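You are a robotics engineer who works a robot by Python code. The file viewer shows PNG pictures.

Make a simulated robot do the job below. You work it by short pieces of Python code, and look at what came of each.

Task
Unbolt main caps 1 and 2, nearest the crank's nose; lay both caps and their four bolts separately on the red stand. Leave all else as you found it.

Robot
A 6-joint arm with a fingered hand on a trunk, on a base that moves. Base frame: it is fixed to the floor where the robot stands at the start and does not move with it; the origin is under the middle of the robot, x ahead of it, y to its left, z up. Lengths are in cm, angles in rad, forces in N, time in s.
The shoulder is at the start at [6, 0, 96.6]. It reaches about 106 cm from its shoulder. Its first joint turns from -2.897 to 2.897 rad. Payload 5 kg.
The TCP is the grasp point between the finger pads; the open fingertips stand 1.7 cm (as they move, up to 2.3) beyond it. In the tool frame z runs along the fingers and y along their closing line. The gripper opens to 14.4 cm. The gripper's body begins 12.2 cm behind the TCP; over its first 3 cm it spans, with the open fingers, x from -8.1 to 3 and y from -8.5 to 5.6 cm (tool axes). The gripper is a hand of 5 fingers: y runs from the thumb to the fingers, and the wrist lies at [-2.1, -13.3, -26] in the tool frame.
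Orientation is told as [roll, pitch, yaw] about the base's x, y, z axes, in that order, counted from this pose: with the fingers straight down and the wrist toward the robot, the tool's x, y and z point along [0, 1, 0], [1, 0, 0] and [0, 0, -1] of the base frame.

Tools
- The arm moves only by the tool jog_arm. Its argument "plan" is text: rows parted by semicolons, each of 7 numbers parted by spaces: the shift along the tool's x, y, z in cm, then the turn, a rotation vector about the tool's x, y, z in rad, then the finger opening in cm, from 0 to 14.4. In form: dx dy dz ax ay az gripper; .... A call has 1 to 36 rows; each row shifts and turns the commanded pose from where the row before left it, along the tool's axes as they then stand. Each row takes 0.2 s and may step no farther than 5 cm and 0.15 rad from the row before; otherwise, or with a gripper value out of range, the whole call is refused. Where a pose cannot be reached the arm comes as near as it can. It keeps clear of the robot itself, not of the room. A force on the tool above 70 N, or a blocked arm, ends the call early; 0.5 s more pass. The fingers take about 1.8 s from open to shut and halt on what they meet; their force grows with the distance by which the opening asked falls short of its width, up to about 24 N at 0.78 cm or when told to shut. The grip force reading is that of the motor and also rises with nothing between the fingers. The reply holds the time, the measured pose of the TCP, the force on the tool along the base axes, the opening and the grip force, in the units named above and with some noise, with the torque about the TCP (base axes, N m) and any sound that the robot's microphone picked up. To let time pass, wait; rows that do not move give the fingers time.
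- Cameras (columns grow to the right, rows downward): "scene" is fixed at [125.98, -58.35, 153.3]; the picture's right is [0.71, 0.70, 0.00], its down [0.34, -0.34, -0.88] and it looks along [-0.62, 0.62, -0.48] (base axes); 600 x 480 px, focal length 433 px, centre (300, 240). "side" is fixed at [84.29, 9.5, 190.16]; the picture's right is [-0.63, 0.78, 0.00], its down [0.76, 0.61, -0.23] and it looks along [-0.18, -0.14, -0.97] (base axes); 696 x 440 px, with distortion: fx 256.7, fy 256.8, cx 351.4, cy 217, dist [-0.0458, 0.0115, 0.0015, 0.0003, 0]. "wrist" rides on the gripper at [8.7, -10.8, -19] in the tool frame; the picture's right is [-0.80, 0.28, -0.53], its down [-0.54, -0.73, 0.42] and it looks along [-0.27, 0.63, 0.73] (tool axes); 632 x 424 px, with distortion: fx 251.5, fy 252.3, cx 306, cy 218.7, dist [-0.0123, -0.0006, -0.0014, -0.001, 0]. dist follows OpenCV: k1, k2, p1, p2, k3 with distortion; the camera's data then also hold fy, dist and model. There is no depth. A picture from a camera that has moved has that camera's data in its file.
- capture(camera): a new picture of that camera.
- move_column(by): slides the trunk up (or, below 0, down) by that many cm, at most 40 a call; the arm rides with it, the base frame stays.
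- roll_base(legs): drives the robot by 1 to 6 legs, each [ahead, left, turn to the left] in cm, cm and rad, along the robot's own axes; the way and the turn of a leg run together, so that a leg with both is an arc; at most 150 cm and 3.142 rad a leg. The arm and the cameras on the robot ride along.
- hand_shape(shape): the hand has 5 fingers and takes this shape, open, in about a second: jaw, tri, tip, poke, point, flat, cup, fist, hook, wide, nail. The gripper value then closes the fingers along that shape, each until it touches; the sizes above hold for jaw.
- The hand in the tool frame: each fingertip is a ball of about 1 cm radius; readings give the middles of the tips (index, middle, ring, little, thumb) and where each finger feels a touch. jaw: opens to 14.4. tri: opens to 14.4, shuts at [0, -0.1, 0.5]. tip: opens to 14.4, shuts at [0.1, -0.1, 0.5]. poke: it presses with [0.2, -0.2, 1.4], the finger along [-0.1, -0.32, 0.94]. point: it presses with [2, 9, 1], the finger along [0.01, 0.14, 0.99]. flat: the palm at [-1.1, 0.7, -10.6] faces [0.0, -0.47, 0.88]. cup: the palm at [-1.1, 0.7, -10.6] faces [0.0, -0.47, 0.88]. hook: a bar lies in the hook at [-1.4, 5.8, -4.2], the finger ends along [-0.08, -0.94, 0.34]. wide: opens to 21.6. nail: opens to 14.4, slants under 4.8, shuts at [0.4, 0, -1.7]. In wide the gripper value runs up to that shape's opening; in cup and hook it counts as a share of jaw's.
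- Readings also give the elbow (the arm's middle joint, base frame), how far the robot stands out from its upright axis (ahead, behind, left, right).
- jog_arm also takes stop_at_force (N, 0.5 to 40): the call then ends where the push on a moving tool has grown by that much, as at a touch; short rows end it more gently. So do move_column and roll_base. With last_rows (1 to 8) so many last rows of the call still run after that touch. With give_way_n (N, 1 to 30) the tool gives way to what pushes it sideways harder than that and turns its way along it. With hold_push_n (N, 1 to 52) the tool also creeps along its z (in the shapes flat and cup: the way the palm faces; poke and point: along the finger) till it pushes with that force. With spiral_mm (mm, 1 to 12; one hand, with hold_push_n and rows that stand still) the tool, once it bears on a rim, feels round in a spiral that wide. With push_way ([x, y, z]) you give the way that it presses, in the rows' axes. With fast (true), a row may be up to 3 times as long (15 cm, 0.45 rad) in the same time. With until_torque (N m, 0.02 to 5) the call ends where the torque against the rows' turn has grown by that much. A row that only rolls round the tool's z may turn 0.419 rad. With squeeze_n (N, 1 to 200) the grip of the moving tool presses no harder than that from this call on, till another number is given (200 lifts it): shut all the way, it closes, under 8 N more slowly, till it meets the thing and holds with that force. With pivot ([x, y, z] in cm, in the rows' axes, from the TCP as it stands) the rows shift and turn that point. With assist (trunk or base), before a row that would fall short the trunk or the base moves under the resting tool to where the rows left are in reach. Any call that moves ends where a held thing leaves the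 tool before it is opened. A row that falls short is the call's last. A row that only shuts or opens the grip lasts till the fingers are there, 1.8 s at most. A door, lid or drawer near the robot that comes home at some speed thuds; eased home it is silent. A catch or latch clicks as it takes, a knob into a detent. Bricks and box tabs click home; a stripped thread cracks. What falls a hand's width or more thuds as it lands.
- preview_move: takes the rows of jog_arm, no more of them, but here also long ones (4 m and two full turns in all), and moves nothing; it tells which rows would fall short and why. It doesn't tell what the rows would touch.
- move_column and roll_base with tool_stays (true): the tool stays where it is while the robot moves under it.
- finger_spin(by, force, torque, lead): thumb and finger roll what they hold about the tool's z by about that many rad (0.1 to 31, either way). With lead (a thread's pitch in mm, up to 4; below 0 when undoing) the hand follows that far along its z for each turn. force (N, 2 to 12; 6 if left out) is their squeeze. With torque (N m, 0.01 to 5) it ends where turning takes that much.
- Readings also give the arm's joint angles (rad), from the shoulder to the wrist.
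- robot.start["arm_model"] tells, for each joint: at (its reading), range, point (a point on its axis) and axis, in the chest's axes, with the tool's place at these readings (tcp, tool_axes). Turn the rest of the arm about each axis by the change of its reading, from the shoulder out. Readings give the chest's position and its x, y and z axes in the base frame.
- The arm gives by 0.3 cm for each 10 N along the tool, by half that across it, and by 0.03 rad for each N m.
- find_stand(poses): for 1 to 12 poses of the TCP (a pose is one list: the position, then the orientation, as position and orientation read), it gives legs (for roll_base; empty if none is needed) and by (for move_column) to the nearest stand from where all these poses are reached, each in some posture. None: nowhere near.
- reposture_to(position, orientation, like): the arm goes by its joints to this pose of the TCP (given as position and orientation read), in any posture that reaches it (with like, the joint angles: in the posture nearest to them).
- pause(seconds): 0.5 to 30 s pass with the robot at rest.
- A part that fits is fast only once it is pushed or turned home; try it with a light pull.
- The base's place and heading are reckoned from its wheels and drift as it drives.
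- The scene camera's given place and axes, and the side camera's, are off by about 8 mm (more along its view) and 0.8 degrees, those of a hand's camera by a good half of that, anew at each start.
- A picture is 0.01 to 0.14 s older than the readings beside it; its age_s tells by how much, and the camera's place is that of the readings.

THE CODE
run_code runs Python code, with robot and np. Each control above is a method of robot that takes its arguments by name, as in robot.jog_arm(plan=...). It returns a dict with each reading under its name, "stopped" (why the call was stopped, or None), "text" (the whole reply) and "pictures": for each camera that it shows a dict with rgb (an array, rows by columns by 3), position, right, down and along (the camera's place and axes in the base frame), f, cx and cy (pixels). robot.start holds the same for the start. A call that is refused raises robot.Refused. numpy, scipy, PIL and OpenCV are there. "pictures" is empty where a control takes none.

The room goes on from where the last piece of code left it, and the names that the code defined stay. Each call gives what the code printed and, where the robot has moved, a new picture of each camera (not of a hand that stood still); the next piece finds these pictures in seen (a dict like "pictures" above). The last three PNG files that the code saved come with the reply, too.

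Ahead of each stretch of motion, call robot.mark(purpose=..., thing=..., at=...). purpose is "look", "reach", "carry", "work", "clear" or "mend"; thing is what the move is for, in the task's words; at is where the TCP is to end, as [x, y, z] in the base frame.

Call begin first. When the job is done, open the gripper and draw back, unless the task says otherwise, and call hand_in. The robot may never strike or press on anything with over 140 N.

Request:
begin()

```text
The code runs in /workdir/runs/start0.
clock: 0.0
position: [21.26, -40.4, 110.44]
orientation: [-0.001, -0.001, 0.0]
contact_force: [0.0, -0.9, -0.3]
wrist_torque: [0.0, -0.01, 0.01]
grip_width: 14.37
finger_force: 0.1
shape: jaw
fingertips: [[0.93, 8.15, 0.44], [-1.5, 8.14, 0.58], [-3.95, 8.27, -0.04], [-6.16, 8.0, -2.59], [-0.02, -8.22, 0.35]]
joint angles: [1.525, -0.07, 0.0, 1.628, 0.042, 1.885, -2.129]
elbow: [6.02, -1.4, 132.25]
trunk travel left (down, up): [-37.5, 21.5]
robot x, y, heading: [-0.04, -0.35, -0.002]
stands out: [32.0, 31.9, 31.9, 49.2]
chest position: [0.08, -0.1, 96.6]
chest axes: [[1.0, 0.0, 0.0002], [0.0, 1.0, 0.0006], [-0.0002, -0.0006, 1.0]]
at 0 s; pictures: scene, wrist, side
```

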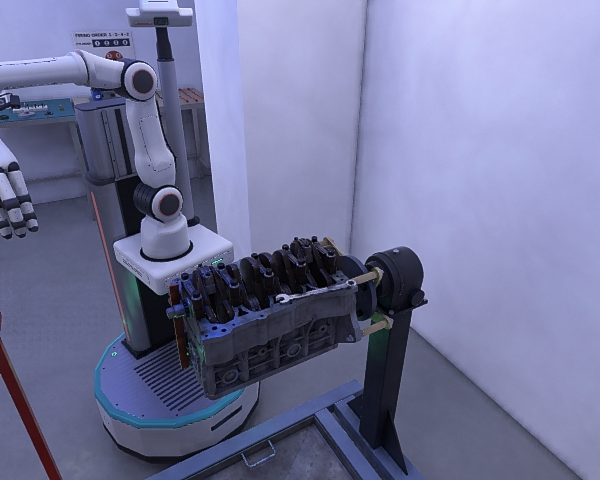

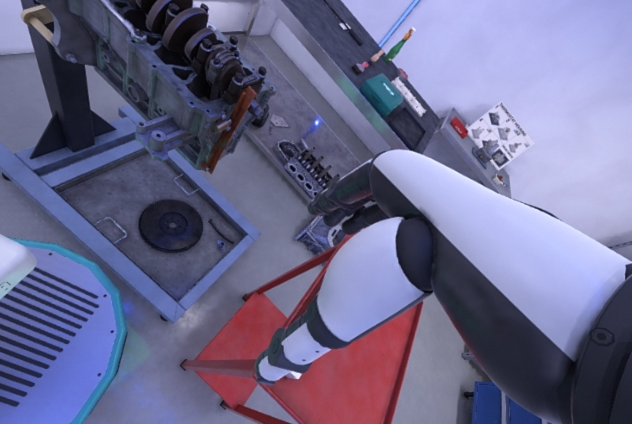

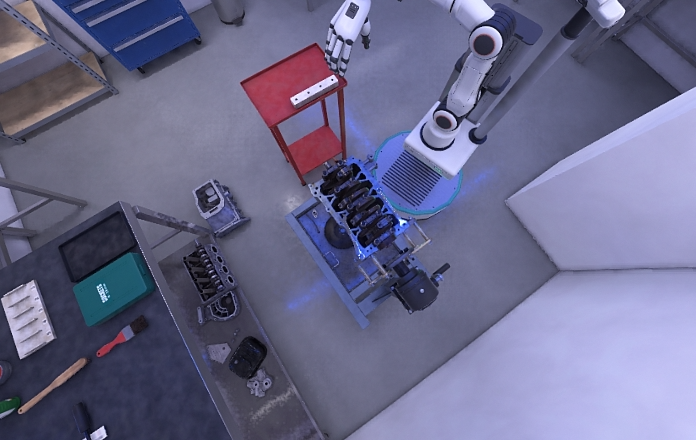

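```python
import numpy as np, cv2
from PIL import Image
S=robot.start
print(S.keys())
print(S['text'])
print(S['arm_model'])
for k,p in S['pictures'].items():
    print(k,{a:(b if a!='rgb' else b.shape) for a,b in p.items()})
def crop(p,box,s,name):
    im=Image.fromarray(p['rgb'] if isinstance(p,dict) else p).crop(box)
    im=im.resize((im.width*s,im.height*s),Image.BICUBIC); im.save(name)
crop(S['pictures']['scene'],(150,220,390,400),5,'a.png')
crop(S['pictures']['side'],(280,130,450,300),6,'b.png')
crop(S['pictures']['wrist'],(60,0,300,190),5,'c.png')
```

```text
dict_keys(['stopped', 'text', 'clock', 'position', 'orientation', 'contact_force', 'wrist_torque', 'grip_width', 'finger_force', 'shape', 'fingertips', 'joint angles', 'elbow', 'trunk travel left (down, up)', 'robot x, y, heading', 'stands out', 'chest position', 'chest axes', 'pictures', 'arm_model'])
clock: 0.0
position: [21.26, -40.4, 110.44]
orientation: [-0.001, -0.001, 0.0]
contact_force: [0.0, -0.9, -0.3]
wrist_torque: [0.0, -0.01, 0.01]
grip_width: 14.37
finger_force: 0.1
shape: jaw
fingertips: [[0.93, 8.15, 0.44], [-1.5, 8.14, 0.58], [-3.95, 8.27, -0.04], [-6.16, 8.0, -2.59], [-0.02, -8.22, 0.35]]
joint angles: [1.525, -0.07, 0.0, 1.628, 0.042, 1.885, -2.129]
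elbow: [6.02, -1.4, 132.25]
trunk travel left (down, up): [-37.5, 21.5]
robot x, y, heading: [-0.04, -0.35, -0.002]
stands out: [32.0, 31.9, 31.9, 49.2]
chest position: [0.08, -0.1, 96.6]
chest axes: [[1.0, 0.0, 0.0002], [0.0, 1.0, 0.0006], [-0.0002, -0.0006, 1.0]]
{'at': [1.52489, -0.06929, 0.0, 1.62892, 0.04241, 1.88461, -2.13], 'range': [[-2.86234, 2.86234], [-1.46608, 2.05949], [0.0, 0.0], [0.03491, 2.56563], [-2.86234, 2.86234], [-2.86234, 2.86234], [-3.00197, 3.00197]], 'point': [[6.02, 0.05, -17.14], [6.02, 0.06, 0.02], [5.99, 0.8, 10.61], [6.09, -1.38, 35.58], [6.7, -14.45, 39.65], [7.98, -42.31, 39.98], [12.19, -42.32, 34.39]], 'axis': [[-0.0002, -0.0006, -1.0], [0.9989, 0.0459, -0.0002], [0.0, 0.0, 0.0], [0.9989, 0.0459, -0.0002], [0.0459, -0.9989, 0.0118], [0.8872, -0.4594, 0.0424], [0.6017, -0.0005, -0.7987]], 'slides': [False, False, False, False, False, False, False], 'tcp': [21.31, -40.2, 13.96], 'tool_axes': [[0.0, 1.0, -0.0005], [1.0, 0.0, -0.0002], [-0.0002, -0.0005, -1.0]]}
scene {'position': array([125.98, -58.35, 153.3 ]), 'right': array([0.7117, 0.7025, 0.    ]), 'down': array([ 0.3364, -0.3408, -0.8779]), 'along': array([-0.6167,  0.6248, -0.4789]), 'f': 433.4, 'cx': 300.0, 'cy': 240.0, 'age_s': 0.113, 'rgb': (480, 600, 3)}
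wrist {'position': array([ 10.42, -31.51, 129.64]), 'right': array([ 0.2838, -0.7963,  0.5342]), 'down': array([-0.7255, -0.5426, -0.4234]), 'along': array([ 0.627 , -0.2673, -0.7317]), 'f': 251.5, 'cx': 306.0, 'cy': 218.7, 'fy': 252.3, 'dist': array([-0.0123, -0.0006, -0.0014, -0.001 ,  0.    ]), 'model': 'radial', 'age_s': 0.087, 'rgb': (424, 632, 3)}
side {'position': array([ 84.29,   9.5 , 190.16]), 'right': array([-0.6264,  0.7795,  0.    ]), 'down': array([ 0.7584,  0.6094, -0.2311]), 'along': array([-0.1802, -0.1448, -0.9729]), 'f': 256.7, 'cx': 351.4, 'cy': 217.0, 'fy': 256.8, 'dist': array([-0.0458,  0.0115,  0.0015,  0.0003,  0.    ]), 'model': 'radial', 'age_s': 0.082, 'rgb': (440, 696, 3)}
at 0 s; pictures: a.png, b.png, c.png
```

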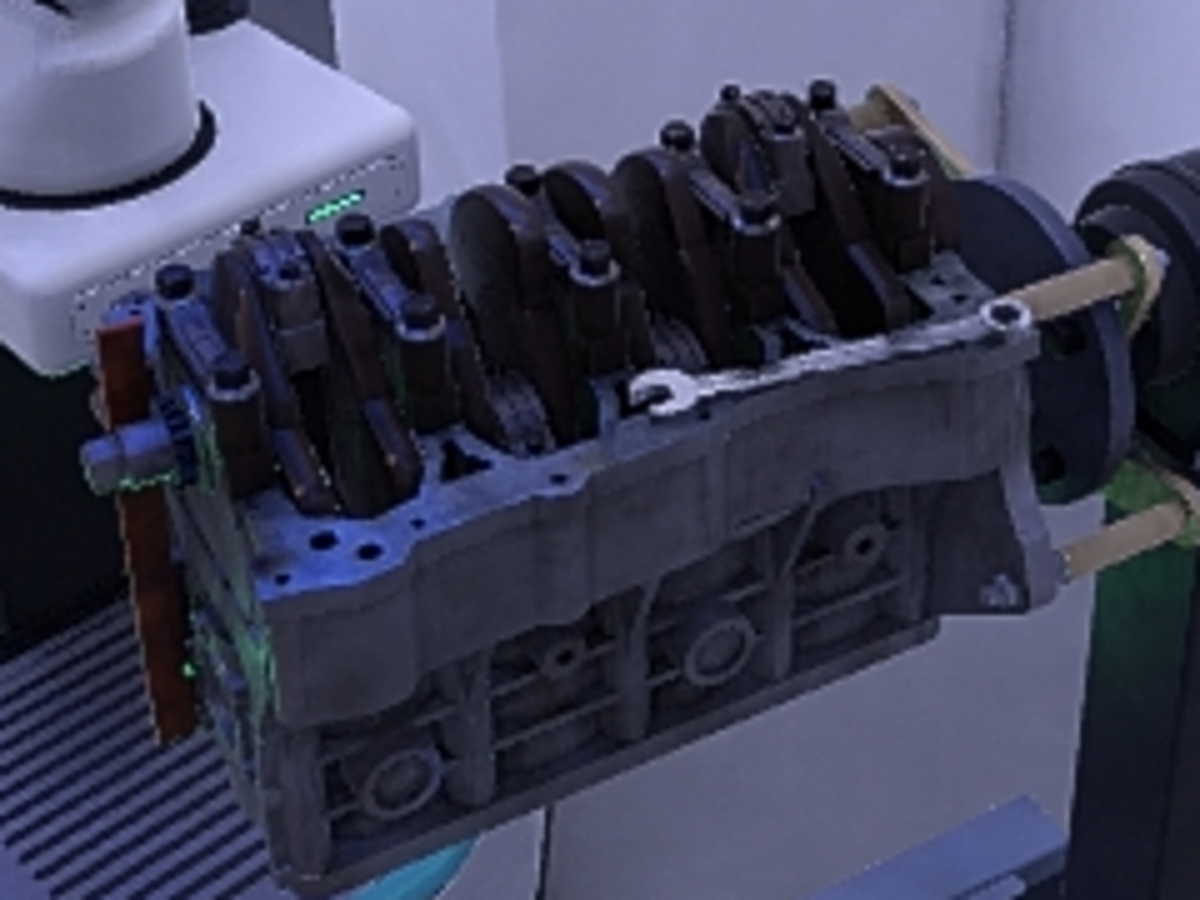

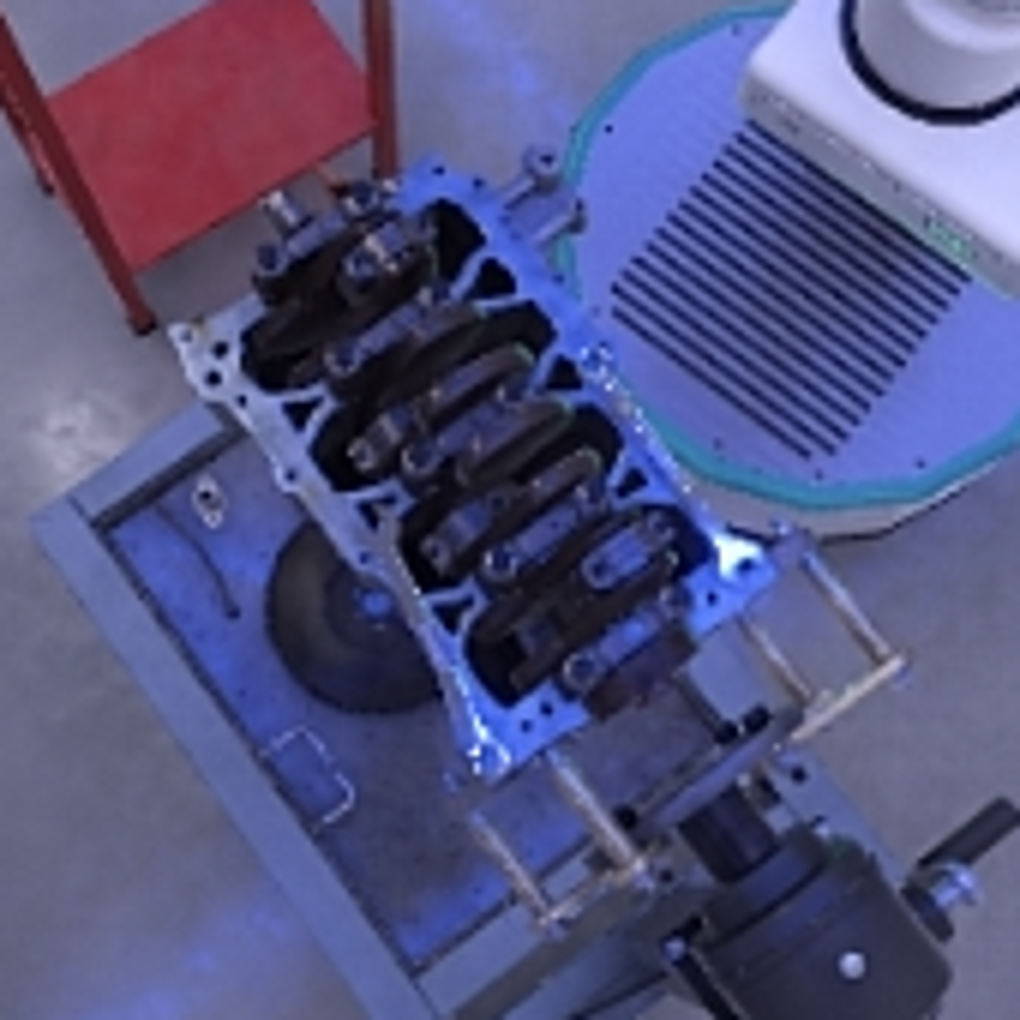

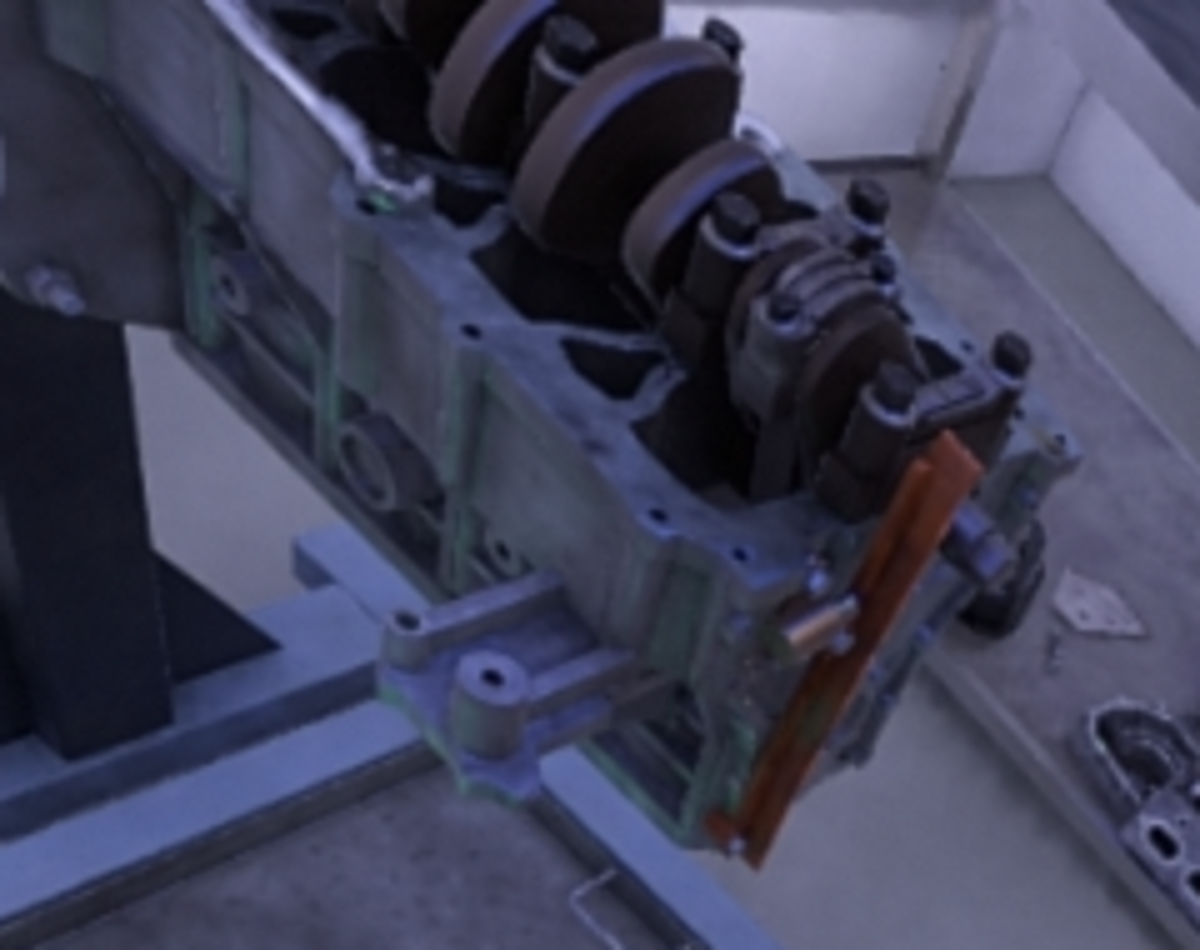

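```python
def avg(cam,n=8):
    ps=[robot.capture(camera=cam)['pictures'][cam] for i in range(n)]
    p=dict(ps[-1]); p['rgb']=np.mean([q['rgb'].astype(np.float32) for q in ps],0)
    return p
def show(p,box,s,name,g=0.6,grid=0):
    a=p['rgb'] if isinstance(p,dict) else p
    x0,y0,x1,y1=box
    a=np.asarray(a,np.float32)[y0:y1,x0:x1]
    a=cv2.resize(a,None,fx=s,fy=s,interpolation=cv2.INTER_CUBIC)
    a=(np.clip(a/255,0,1)**g*255).astype(np.uint8).copy()
    if grid:
        for x in range((x0//grid+1)*grid,x1,grid):
            X=int((x-x0+.5)*s); cv2.line(a,(X,0),(X,10),(255,255,0),1); cv2.putText(a,str(x),(X-12,22),0,0.4,(255,255,0),1)
        for y in range((y0//grid+1)*grid,y1,grid):
            Y=int((y-y0+.5)*s); cv2.line(a,(0,Y),(10,Y),(255,255,0),1); cv2.putText(a,str(y),(12,Y+4),0,0.4,(255,255,0),1)
    Image.fromarray(a).save(name); return a
P0={c:avg(c,12) for c in ['scene','side','wrist']}
show(P0['scene'],(160,245,280,345),10,'a.png',grid=10)
show(P0['side'],(230,30,360,130),9,'b.png',g=0.9,grid=10)
show(P0['side'],(300,145,420,270),9,'c.png',grid=10)
print(robot.capture(camera='scene')['text'])
```

```text
taken
at 0 s; pictures: a.png, b.png, c.png
```

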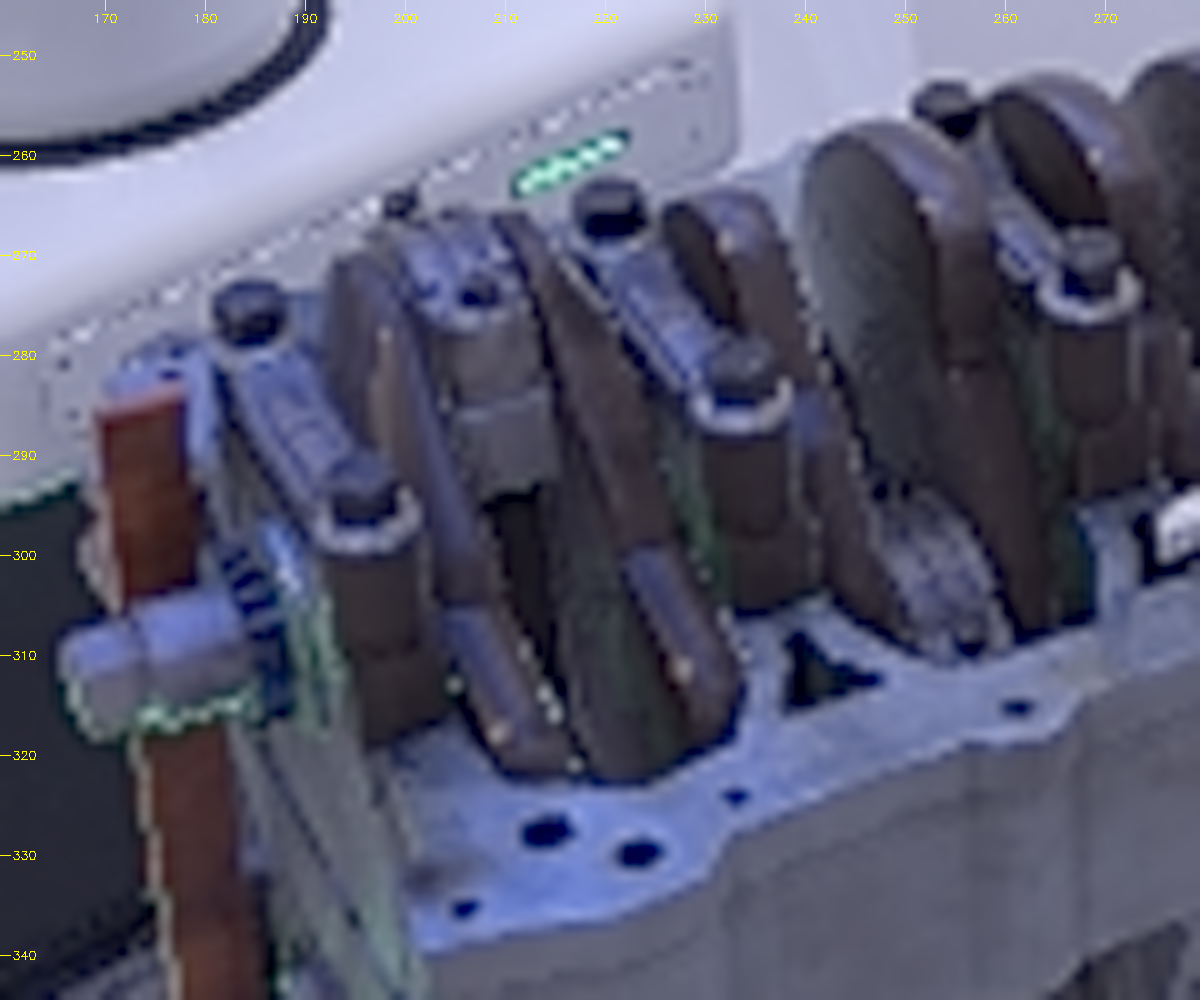

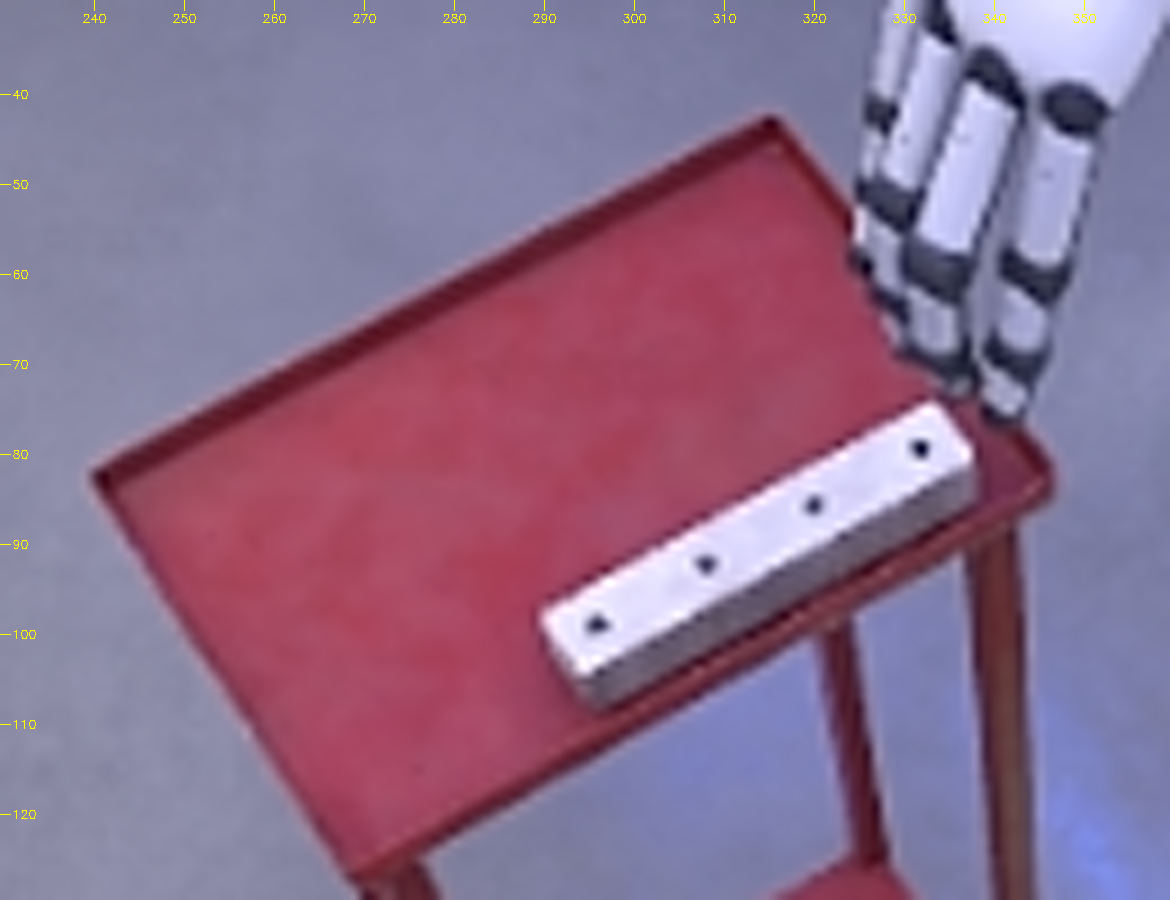

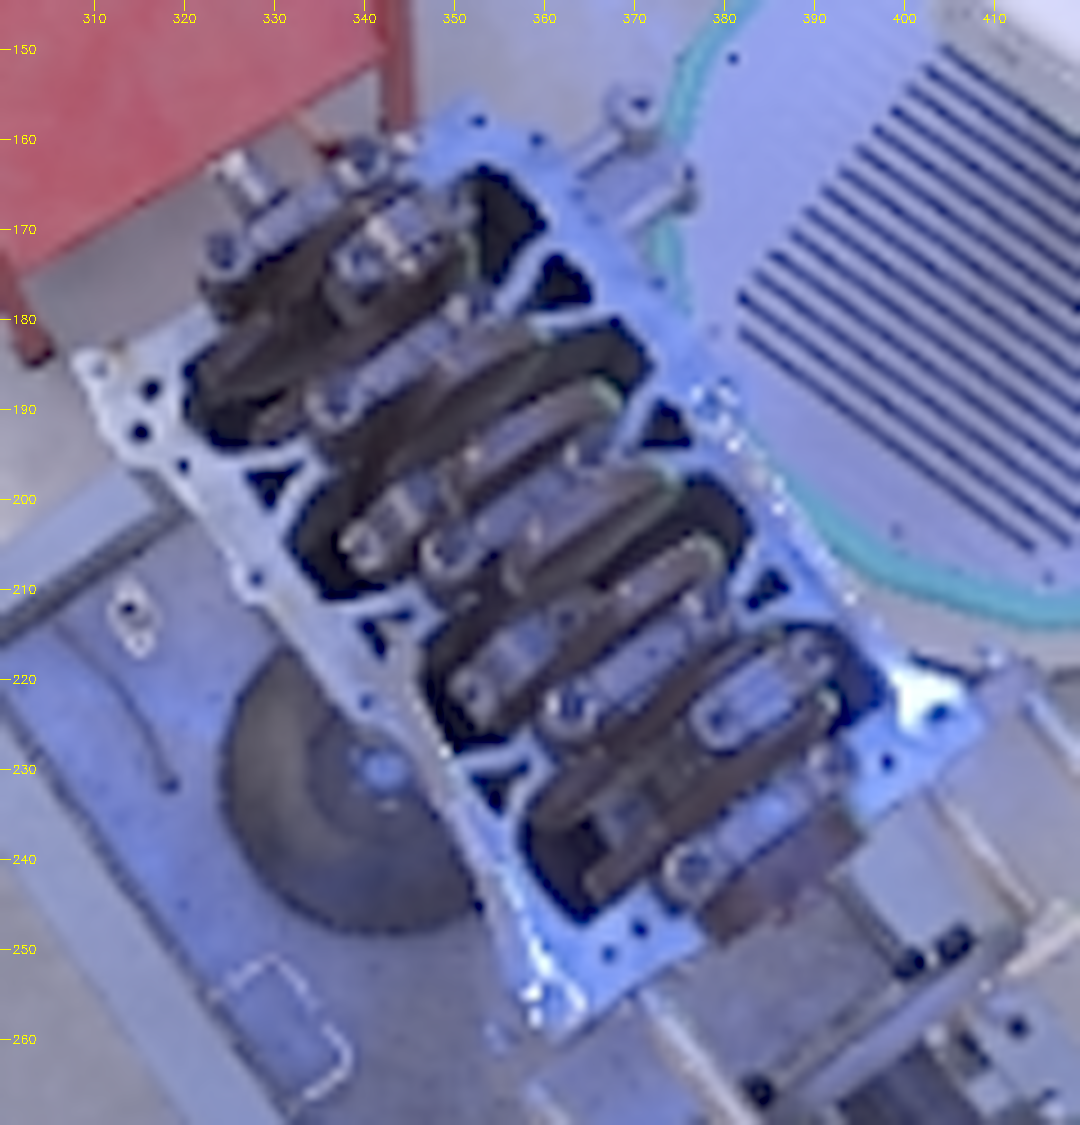

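```python
def KD(p):
    K=np.array([[p['f'],0,p['cx']],[0,p.get('fy',p['f']),p['cy']],[0,0,1.]]); return K,np.array(p.get('dist',np.zeros(5)),float)
def Rc(p): return np.array([p['right'],p['down'],p['along']],float)
OFF=0.5
def ray(p,u,v):
    K,D=KD(p); x=cv2.undistortPoints(np.array([[[u+OFF,v+OFF]]],float),K,D)[0,0]
    d=Rc(p).T@np.array([x[0],x[1],1]); return np.array(p['position'],float),d/np.linalg.norm(d)
def proj(p,X):
    K,D=KD(p); X=np.atleast_2d(np.array(X,float)); c=(Rc(p)@(X-np.array(p['position'])).T).T
    return cv2.projectPoints(c,np.zeros(3),np.zeros(3),K,D)[0][:,0]-OFF
def tri(obs):
    A=np.zeros((3,3));b=np.zeros(3);rs=[ray(*o) for o in obs]
    for o,d in rs:
        M=np.eye(3)-np.outer(d,d);A+=M;b+=M@o
    X=np.linalg.solve(A,b); return X,[round(float(np.linalg.norm(np.cross(X-o,d))),2) for o,d in rs]
def onz(p,u,v,z):
    o,d=ray(p,u,v); return o+d*(z-o[2])/d[2]
np.set_printoptions(precision=2,suppress=True,linewidth=150)
sc,sd,wr=P0['scene'],P0['side'],P0['wrist']
for n,a,b,c in [('1a',(184.5,274.5),(340,162.5),(238.7,75.5)),('1b',(195.5,291.5),(324.5,172.5),(261.7,69)),('2a',(220.5,264.3),(352,179.5),(206.7,41.5)),('2b',(233.5,280),(337,189.5),(233.2,38.3))]:
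    print(n,tri([(sc,*a),(sd,*b),(wr,*c)]),tri([(sc,*a),(sd,*b)]),tri([(sc,*a),(wr,*c)]))
show(wr,(170,10,290,120),9,'a.png',grid=10)
show(wr,(170,220,450,424),4,'b.png',g=0.9,grid=20)
show(sc,(250,225,380,325),9,'c.png',grid=10)
```

```text
1a (array([ 53.69, -20.07, 101.53]), [0.58, 0.52, 0.36]) (array([ 54.12, -20.01, 102.17]), [0.42, 0.42]) (array([ 53.09, -20.12, 101.7 ]), [0.27, 0.27])
1b (array([ 60.48, -21.88, 101.49]), [0.48, 0.42, 0.33]) (array([ 60.86, -21.85, 102.11]), [0.29, 0.29]) (array([ 59.93, -21.84, 101.56]), [0.22, 0.22])
2a (array([ 56.06, -12.31, 101.5 ]), [0.76, 0.62, 0.52]) (array([ 56.59, -12.28, 102.39]), [0.49, 0.49]) (array([ 55.38, -12.39, 101.67]), [0.45, 0.45])
2b (array([ 62.74, -14.07, 101.46]), [0.59, 0.4, 0.48]) (array([ 63.11, -13.99, 102.21]), [0.28, 0.28]) (array([ 62.27, -14.09, 101.54]), [0.44, 0.44])
at 0 s; pictures: a.png, b.png, c.png
```

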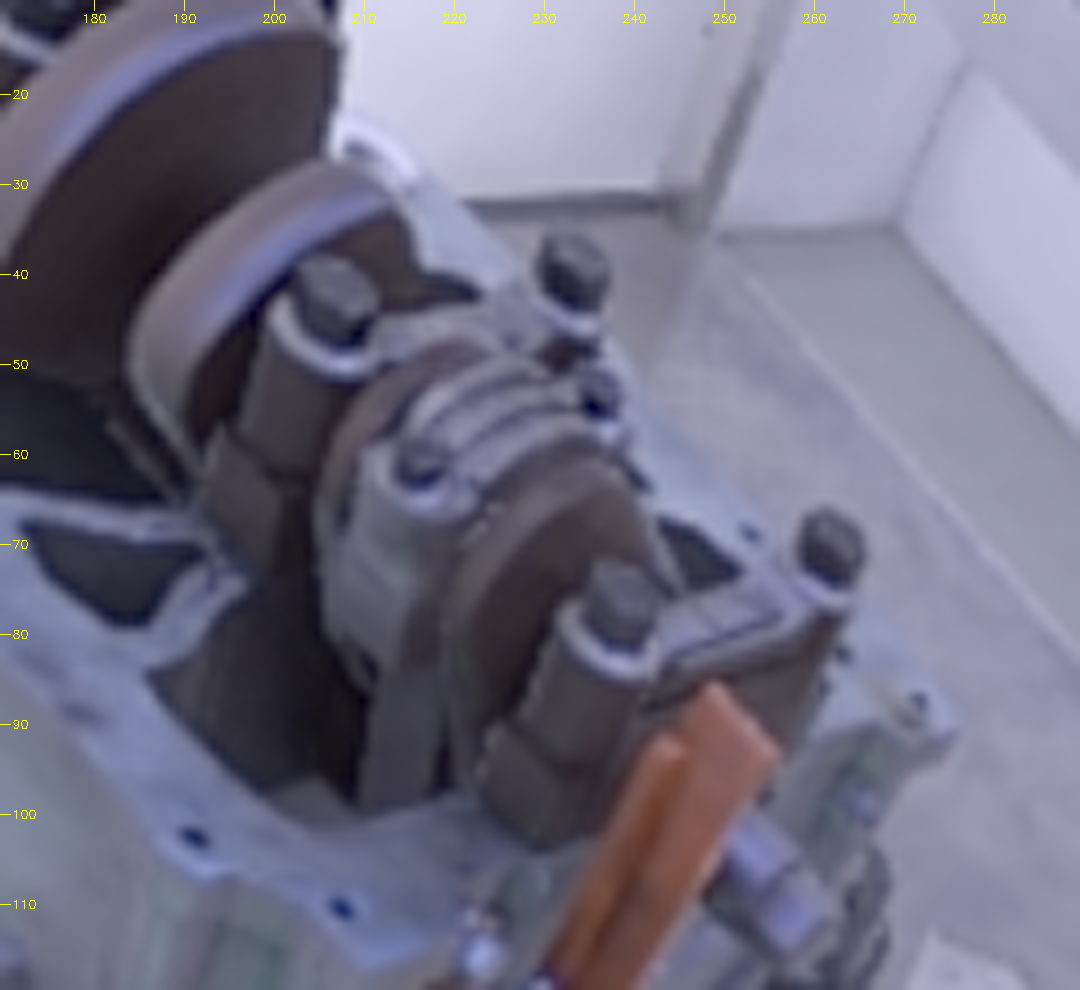

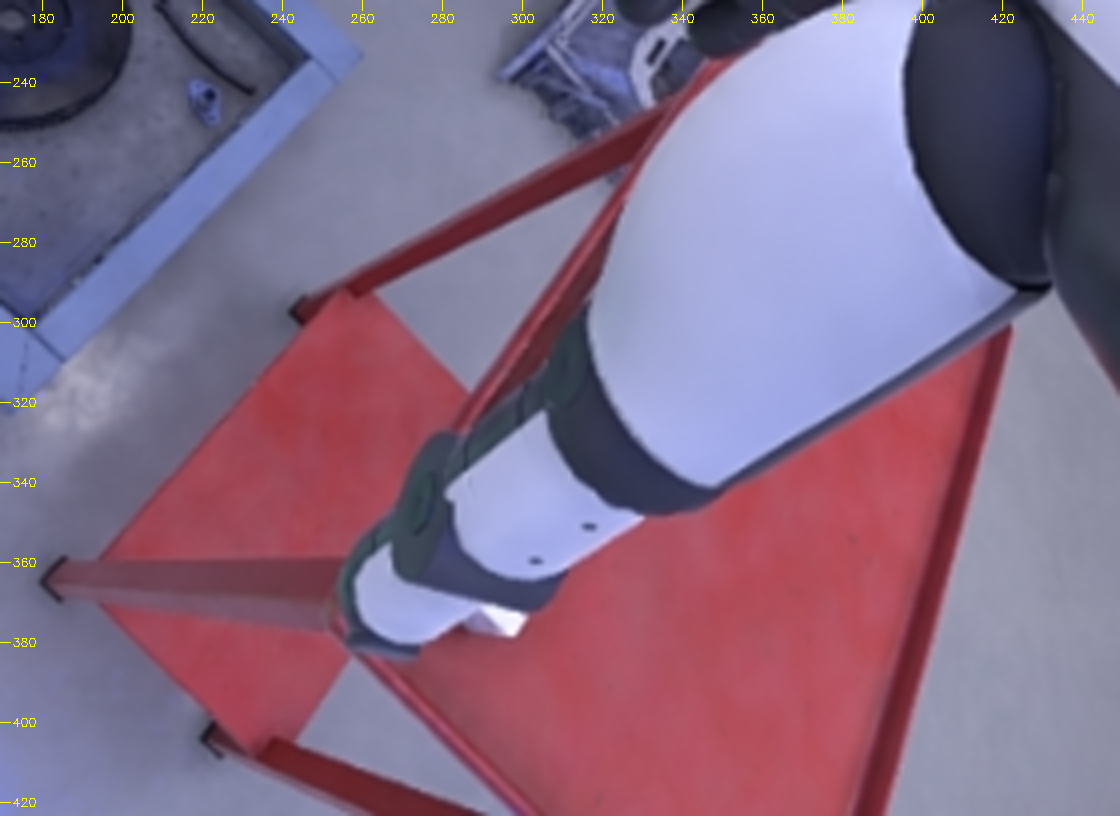

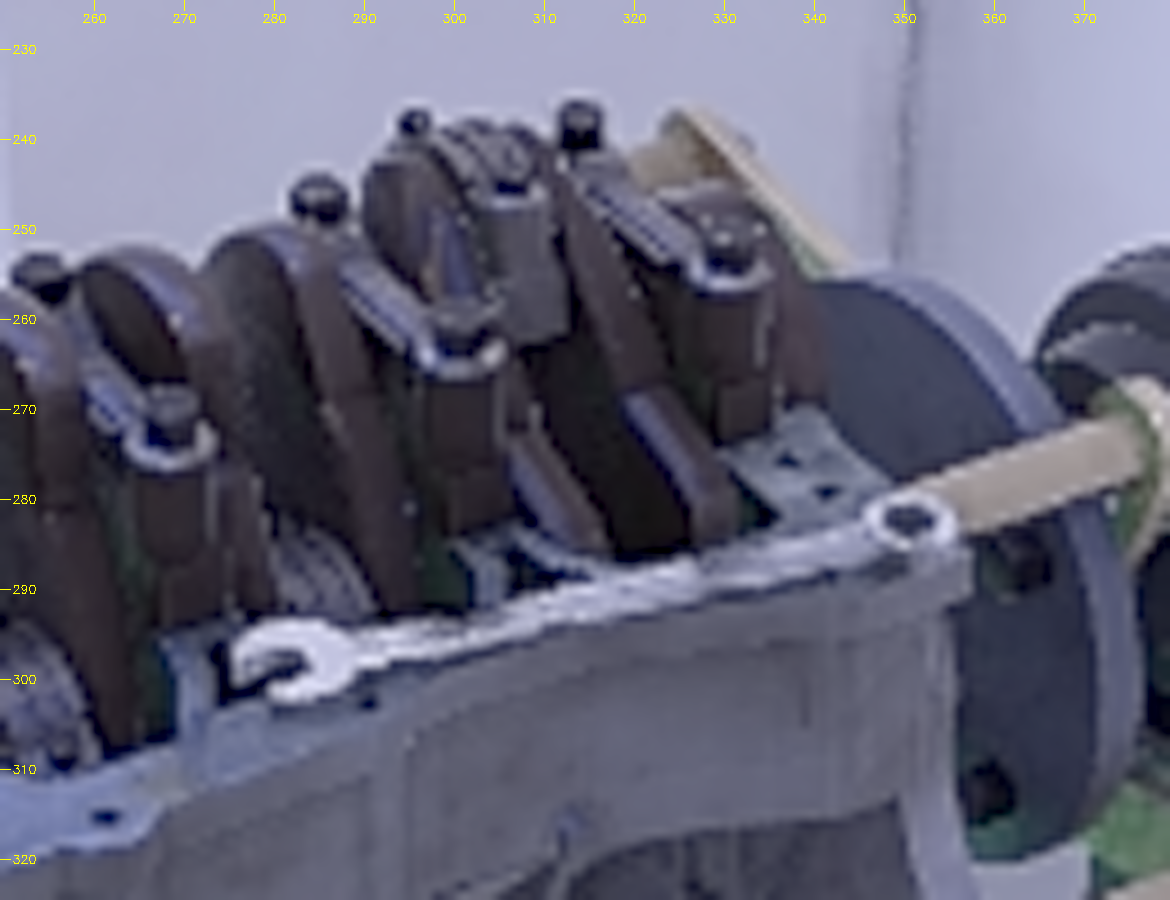

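```python
from scipy.spatial.transform import Rotation as Rot, Slerp
print(tri([(sd,346.5,82),(wr,252,375)]), tri([(sd,240.3,82.5),(wr,422,302)]))
print('leg feet',tri([(sd,303.5,184),(wr,243,297)]))
for z in (80,82,84):
    print(z,[onz(sd,*q,z) for q in [(240.3,82.5),(315.3,42.7),(346.5,82),(269,127)]])
print('rack',tri([(sd,333,74.3),(wr,299,378)]),tri([(sd,333,74.3),(wr,301,373)]))
R0=np.array([[0,1,0],[1,0,0],[0,0,-1.]]).T
def RR(o): return Rot.from_euler('xyz',o).as_matrix()@R0
def EE(R): return Rot.from_matrix(R@R0.T).as_euler('xyz')
AM=S['arm_model']
def fk(q,chest=(0.08,-0.1,96.6),links=False):
    T=np.eye(4);pts=[]
    for i in range(7):
        a=np.array(AM['axis'][i]);p=np.array(AM['point'][i])
        pts.append(T[:3,:3]@p+T[:3,3]+chest)
        if np.linalg.norm(a)<.5: continue
        R=Rot.from_rotvec(a/np.linalg.norm(a)*(q[i]-AM['at'][i])).as_matrix()
        M=np.eye(4);M[:3,:3]=R;M[:3,3]=p-R@p;T=T@M
    P=T[:3,:3]@np.array(AM['tcp'])+T[:3,3]+chest;R=T[:3,:3]@np.array(AM['tool_axes']).T
    return (P,R,pts) if links else (P,R)
from scipy.optimize import least_squares
def ik(P,R,q0,chest=(0.08,-0.1,96.6)):
    idx=[0,1,3,4,5,6];rg=np.array(AM['range'])[idx]
    def f(x):
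        q=np.zeros(7);q[idx]=x;p,r=fk(q,chest);return np.r_[p-P,30*Rot.from_matrix(r@R.T).as_rotvec()]
    s=least_squares(f,np.clip(np.array(q0)[idx],rg[:,0]+1e-3,rg[:,1]-1e-3),bounds=(rg[:,0],rg[:,1]));q=np.zeros(7);q[idx]=s.x;return q,round(float(np.linalg.norm(s.fun)),2)
q0=S['joint angles']
for P,o in [((53.5,-20,102),(0,0,-.26)),((62.5,-14,102),(0,0,-.26)),((53.5,-20,115),(0,0,-.26)),((35,-55,85),(0,0,-.26)),((35,-55,85),(0,0,-1.0)),((45,-55,85),(0,0,-.26))]:
    print(P,o,ik(np.array(P),RR(o),q0))
```

```text
(array([ 14.81, -48.68,  86.92]), [0.35, 0.35]) (array([ 46.63, -89.48,  86.11]), [0.48, 0.48])
leg feet (array([ 52.36, -62.44,   3.27]), [0.64, 0.64])
80 [array([ 44.19, -95.97,  80.  ]), array([  0.69, -82.36,  80.  ]), array([ 10.13, -52.99,  80.  ]), array([ 53.94, -66.05,  80.  ])]
82 [array([ 44.92, -94.05,  82.  ]), array([  2.21, -80.69,  82.  ]), array([ 11.48, -51.86,  82.  ]), array([ 54.49, -64.68,  82.  ])]
84 [array([ 45.65, -92.14,  84.  ]), array([  3.73, -79.02,  84.  ]), array([ 12.82, -50.73,  84.  ]), array([ 55.04, -63.31,  84.  ])]
rack (array([ 16.73, -55.54,  88.88]), [0.19, 0.19]) (array([ 17.33, -55.03,  89.8 ]), [0.11, 0.11])
(53.5, -20, 102) (0, 0, -0.26) (array([ 0.5 , -0.17,  0.  ,  1.94, -0.02,  0.88, -0.58]), 0.0)
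(62.5, -14, 102) (0, 0, -0.26) (array([ 0.29, -0.  ,  0.  ,  1.77, -0.2 ,  0.85, -0.26]), 0.0)
(53.5, -20, 115) (0, 0, -0.26) (array([ 0.5 , -0.15,  0.  ,  1.6 , -0.18,  1.25, -0.62]), 0.0)
(35, -55, 85) (0, 0, -0.26) (array([ 1.29,  0.42,  0.  ,  1.66,  0.49,  1.  , -1.74]), 0.0)
(35, -55, 85) (0, 0, -1.0) (array([ 1.15,  0.25,  0.  ,  1.9 ,  0.15,  0.43, -0.47]), 0.0)
(45, -55, 85) (0, 0, -0.26) (array([ 1.13,  0.51,  0.  ,  1.51,  0.45,  0.93, -1.53]), 0.0)
at 0 s; pictures: none, as the robot has not moved
```

```python
class St: pass
st=St(); st.P=np.array(S['position'],float); st.R=RR([0,0,0]); st.g=14.4; st.last=S; LOG=[]
def brief(r):
    keys=['stopped','clock','position','orientation','contact_force','wrist_torque','grip_width','finger_force']
    print(' | '.join(f"{k}: {r.get(k)}" for k in keys))
    for l in r['text'].split('\n'):
        k=l.split(':')[0]
        if k not in keys+['shape','joint angles','elbow','trunk travel left (down, up)','robot x, y, heading','stands out','chest position','chest axes']: print('   ',l)
def sync(r):
    st.P=np.array(r['position'],float); st.R=RR(r['orientation']); st.last=r
def rows_from(poses,P=None,R=None):
    P=st.P if P is None else P; R=st.R if R is None else R; out=[]
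    for p,r,g in poses:
        d=R.T@(p-P); a=Rot.from_matrix(R.T@r).as_rotvec(); out.append(np.r_[d,a,g]); P,R=p,r
    return out
def txt(rows): return '; '.join(' '.join(f'{v:.4f}' for v in r) for r in rows)
def path(wps,v=4.0,w=0.12,blend=4.0,ease=True,nmin=1):
    # wps: list of (pos,R,grip); rounded corners, eased ends
    W=[(st.P,st.R,st.g)]+[(np.array(p,float),r,g) for p,r,g in wps]
    L=[max(np.linalg.norm(b[0]-a[0])/v,np.linalg.norm(Rot.from_matrix(a[1].T@b[1]).as_rotvec())/w,1e-3) for a,b in zip(W,W[1:])]
    s=np.r_[0,np.cumsum(L)]; sl=Slerp(s,Rot.from_matrix([x[1] for x in W])); Ps=np.array([x[0] for x in W]); G=[x[2] for x in W]
    def lin(t): return np.array([np.interp(t,s,Ps[:,k]) for k in range(3)])
    def pos(t):
        for i in range(1,len(W)-1):
            h=min(blend/v,L[i-1]/2,L[i]/2)
            if abs(t-s[i])<h:
                u=(t-s[i]+h)/(2*h); return (1-u)**2*lin(s[i]-h)+2*u*(1-u)*Ps[i]+u*u*lin(s[i]+h)
        return lin(t)
    n=max(nmin,int(np.ceil(s[-1]))+(2 if ease and s[-1]>2 else 0))
    while True:
        vel=np.ones(n)
        if ease and n>3: vel[0]=.4;vel[1]=.8;vel[-1]=.3;vel[-2]=.7
        t=np.cumsum(vel)/vel.sum()*s[-1]
        if np.diff(np.r_[0,t]).max()<=1.05: break
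        n+=1
    t=np.minimum(t,s[-1])
    return [(pos(x),sl(x).as_matrix(),float(np.interp(x,s,G))) for x in t]
def run(poses,quiet=False,**kw):
    for i in range(0,len(poses),36):
        ch=poses[i:i+36]
        r=robot.jog_arm(plan=txt(rows_from(ch)),**kw); st.last=r; LOG.append(r)
        st.g=ch[-1][2]
        if r['stopped'] or 'hold_push_n' in kw or 'give_way_n' in kw: sync(r)
        else: st.P,st.R=ch[-1][0],ch[-1][1]
        if not quiet: brief(r)
        if r['stopped']: break
    return r
def prev(poses): print(robot.preview_move(plan=txt(rows_from(poses[:36])))['text'])
YAW=-0.26; Rw=RR([0,0,YAW])
robot.mark(purpose='reach',thing='near bolt of main cap 1',at=[53.4,-20.1,107.5])
r=robot.hand_shape(shape='tip'); brief(r)
ps=path([((47,-23.5,111),Rw,5.5),((53.4,-20.1,107.5),Rw,4.0)])
prev(ps); r=run(ps)
```

```text
stopped: None | clock: 0.9 | position: [21.26, -40.41, 110.45] | orientation: [-0.001, -0.001, -0.001] | contact_force: [-0.5, 0.0, -0.2] | wrist_torque: [0.0, -0.03, -0.03] | grip_width: 14.02 | finger_force: 0.0
    fingertips: [[-0.04, 7.58, 0.63], [-1.31, -0.53, -6.08], [-3.58, -1.04, -7.58], [-5.22, -1.3, -8.0], [-0.02, -8.22, 0.35]]
every row is in reach
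fingertips at the last pose, as now bent (base frame): [[60.8, -21.9, 107.0], [52.6, -21.1, 113.7], [51.5, -23.2, 115.2], [50.8, -24.6, 115.6], [45.4, -17.8, 107.3]]
stopped: None | clock: 4.0 | position: [53.32, -20.04, 107.45] | orientation: [0.001, 0.003, -0.259] | contact_force: [-1.0, 0.3, 0.1] | wrist_torque: [0.0, 0.02, 0.01] | grip_width: 3.66 | finger_force: 0.2
    fingertips: [[0.07, 2.2, 0.33], [-1.22, -0.57, -7.08], [-3.58, -0.85, -8.16], [-5.23, -1.1, -9.07], [0.14, -2.37, 0.3]]
    joints allow a turn about the tool's z of: [2.269, -1.745]
at 4 s; pictures: scene, wrist, side
```

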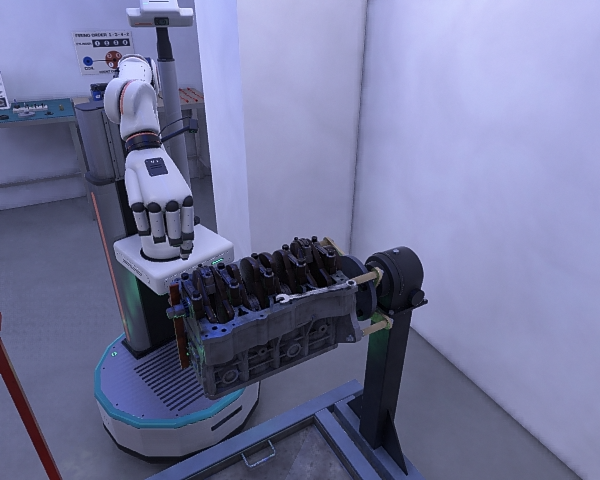

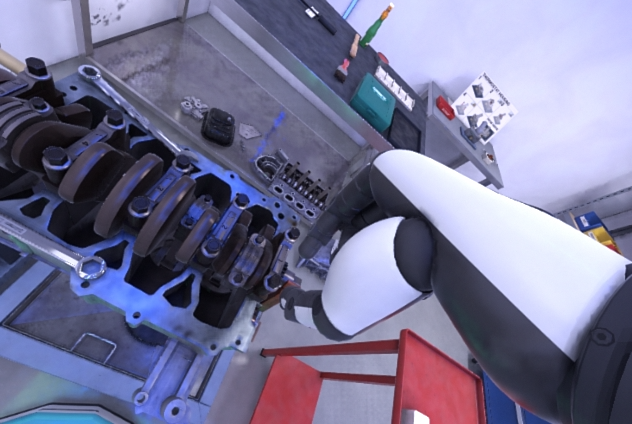

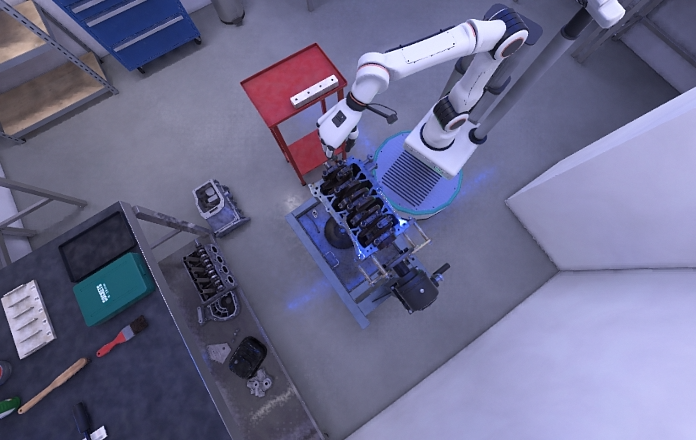

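```python
P1={c:avg(c,10) for c in ['scene','side','wrist']}
def tips(r):
    return np.array(r['position'])+np.array(r['fingertips'])@RR(r['orientation']).T
r1=st.last
T=tips(r1); print(T)
for c in P1: print(c,proj(P1[c],T[[0,4]]))
B={'1a':(53.4,-20.1,101.5),'1b':(60.2,-21.9,101.5),'2a':(55.7,-12.3,101.5),'2b':(62.5,-14.1,101.5)}
print(proj(P1['wrist'],list(B.values())))
show(P1['wrist'],(190,180,340,330),7,'a.png',grid=10)
show(P1['scene'],(150,200,250,310),9,'b.png',grid=10)
show(P1['wrist'],(0,40,220,300),4,'c.png',g=0.7,grid=20)
```

```text
[[ 55.46 -20.54 107.11]
 [ 52.48 -21.09 114.53]
 [ 51.6  -23.3  115.61]
 [ 50.94 -24.83 116.52]
 [ 51.06 -19.3  107.16]]
scene [[184.77 258.63]
 [178.49 248.84]]
side [[335.74 157.1 ]
 [346.31 150.21]]
wrist [[309.47 254.23]
 [294.53 296.83]]
[[277.03 286.65]
 [296.77 236.79]
 [211.45 246.9 ]
 [242.1  199.42]]
at 4 s; pictures: a.png, b.png, c.png
```

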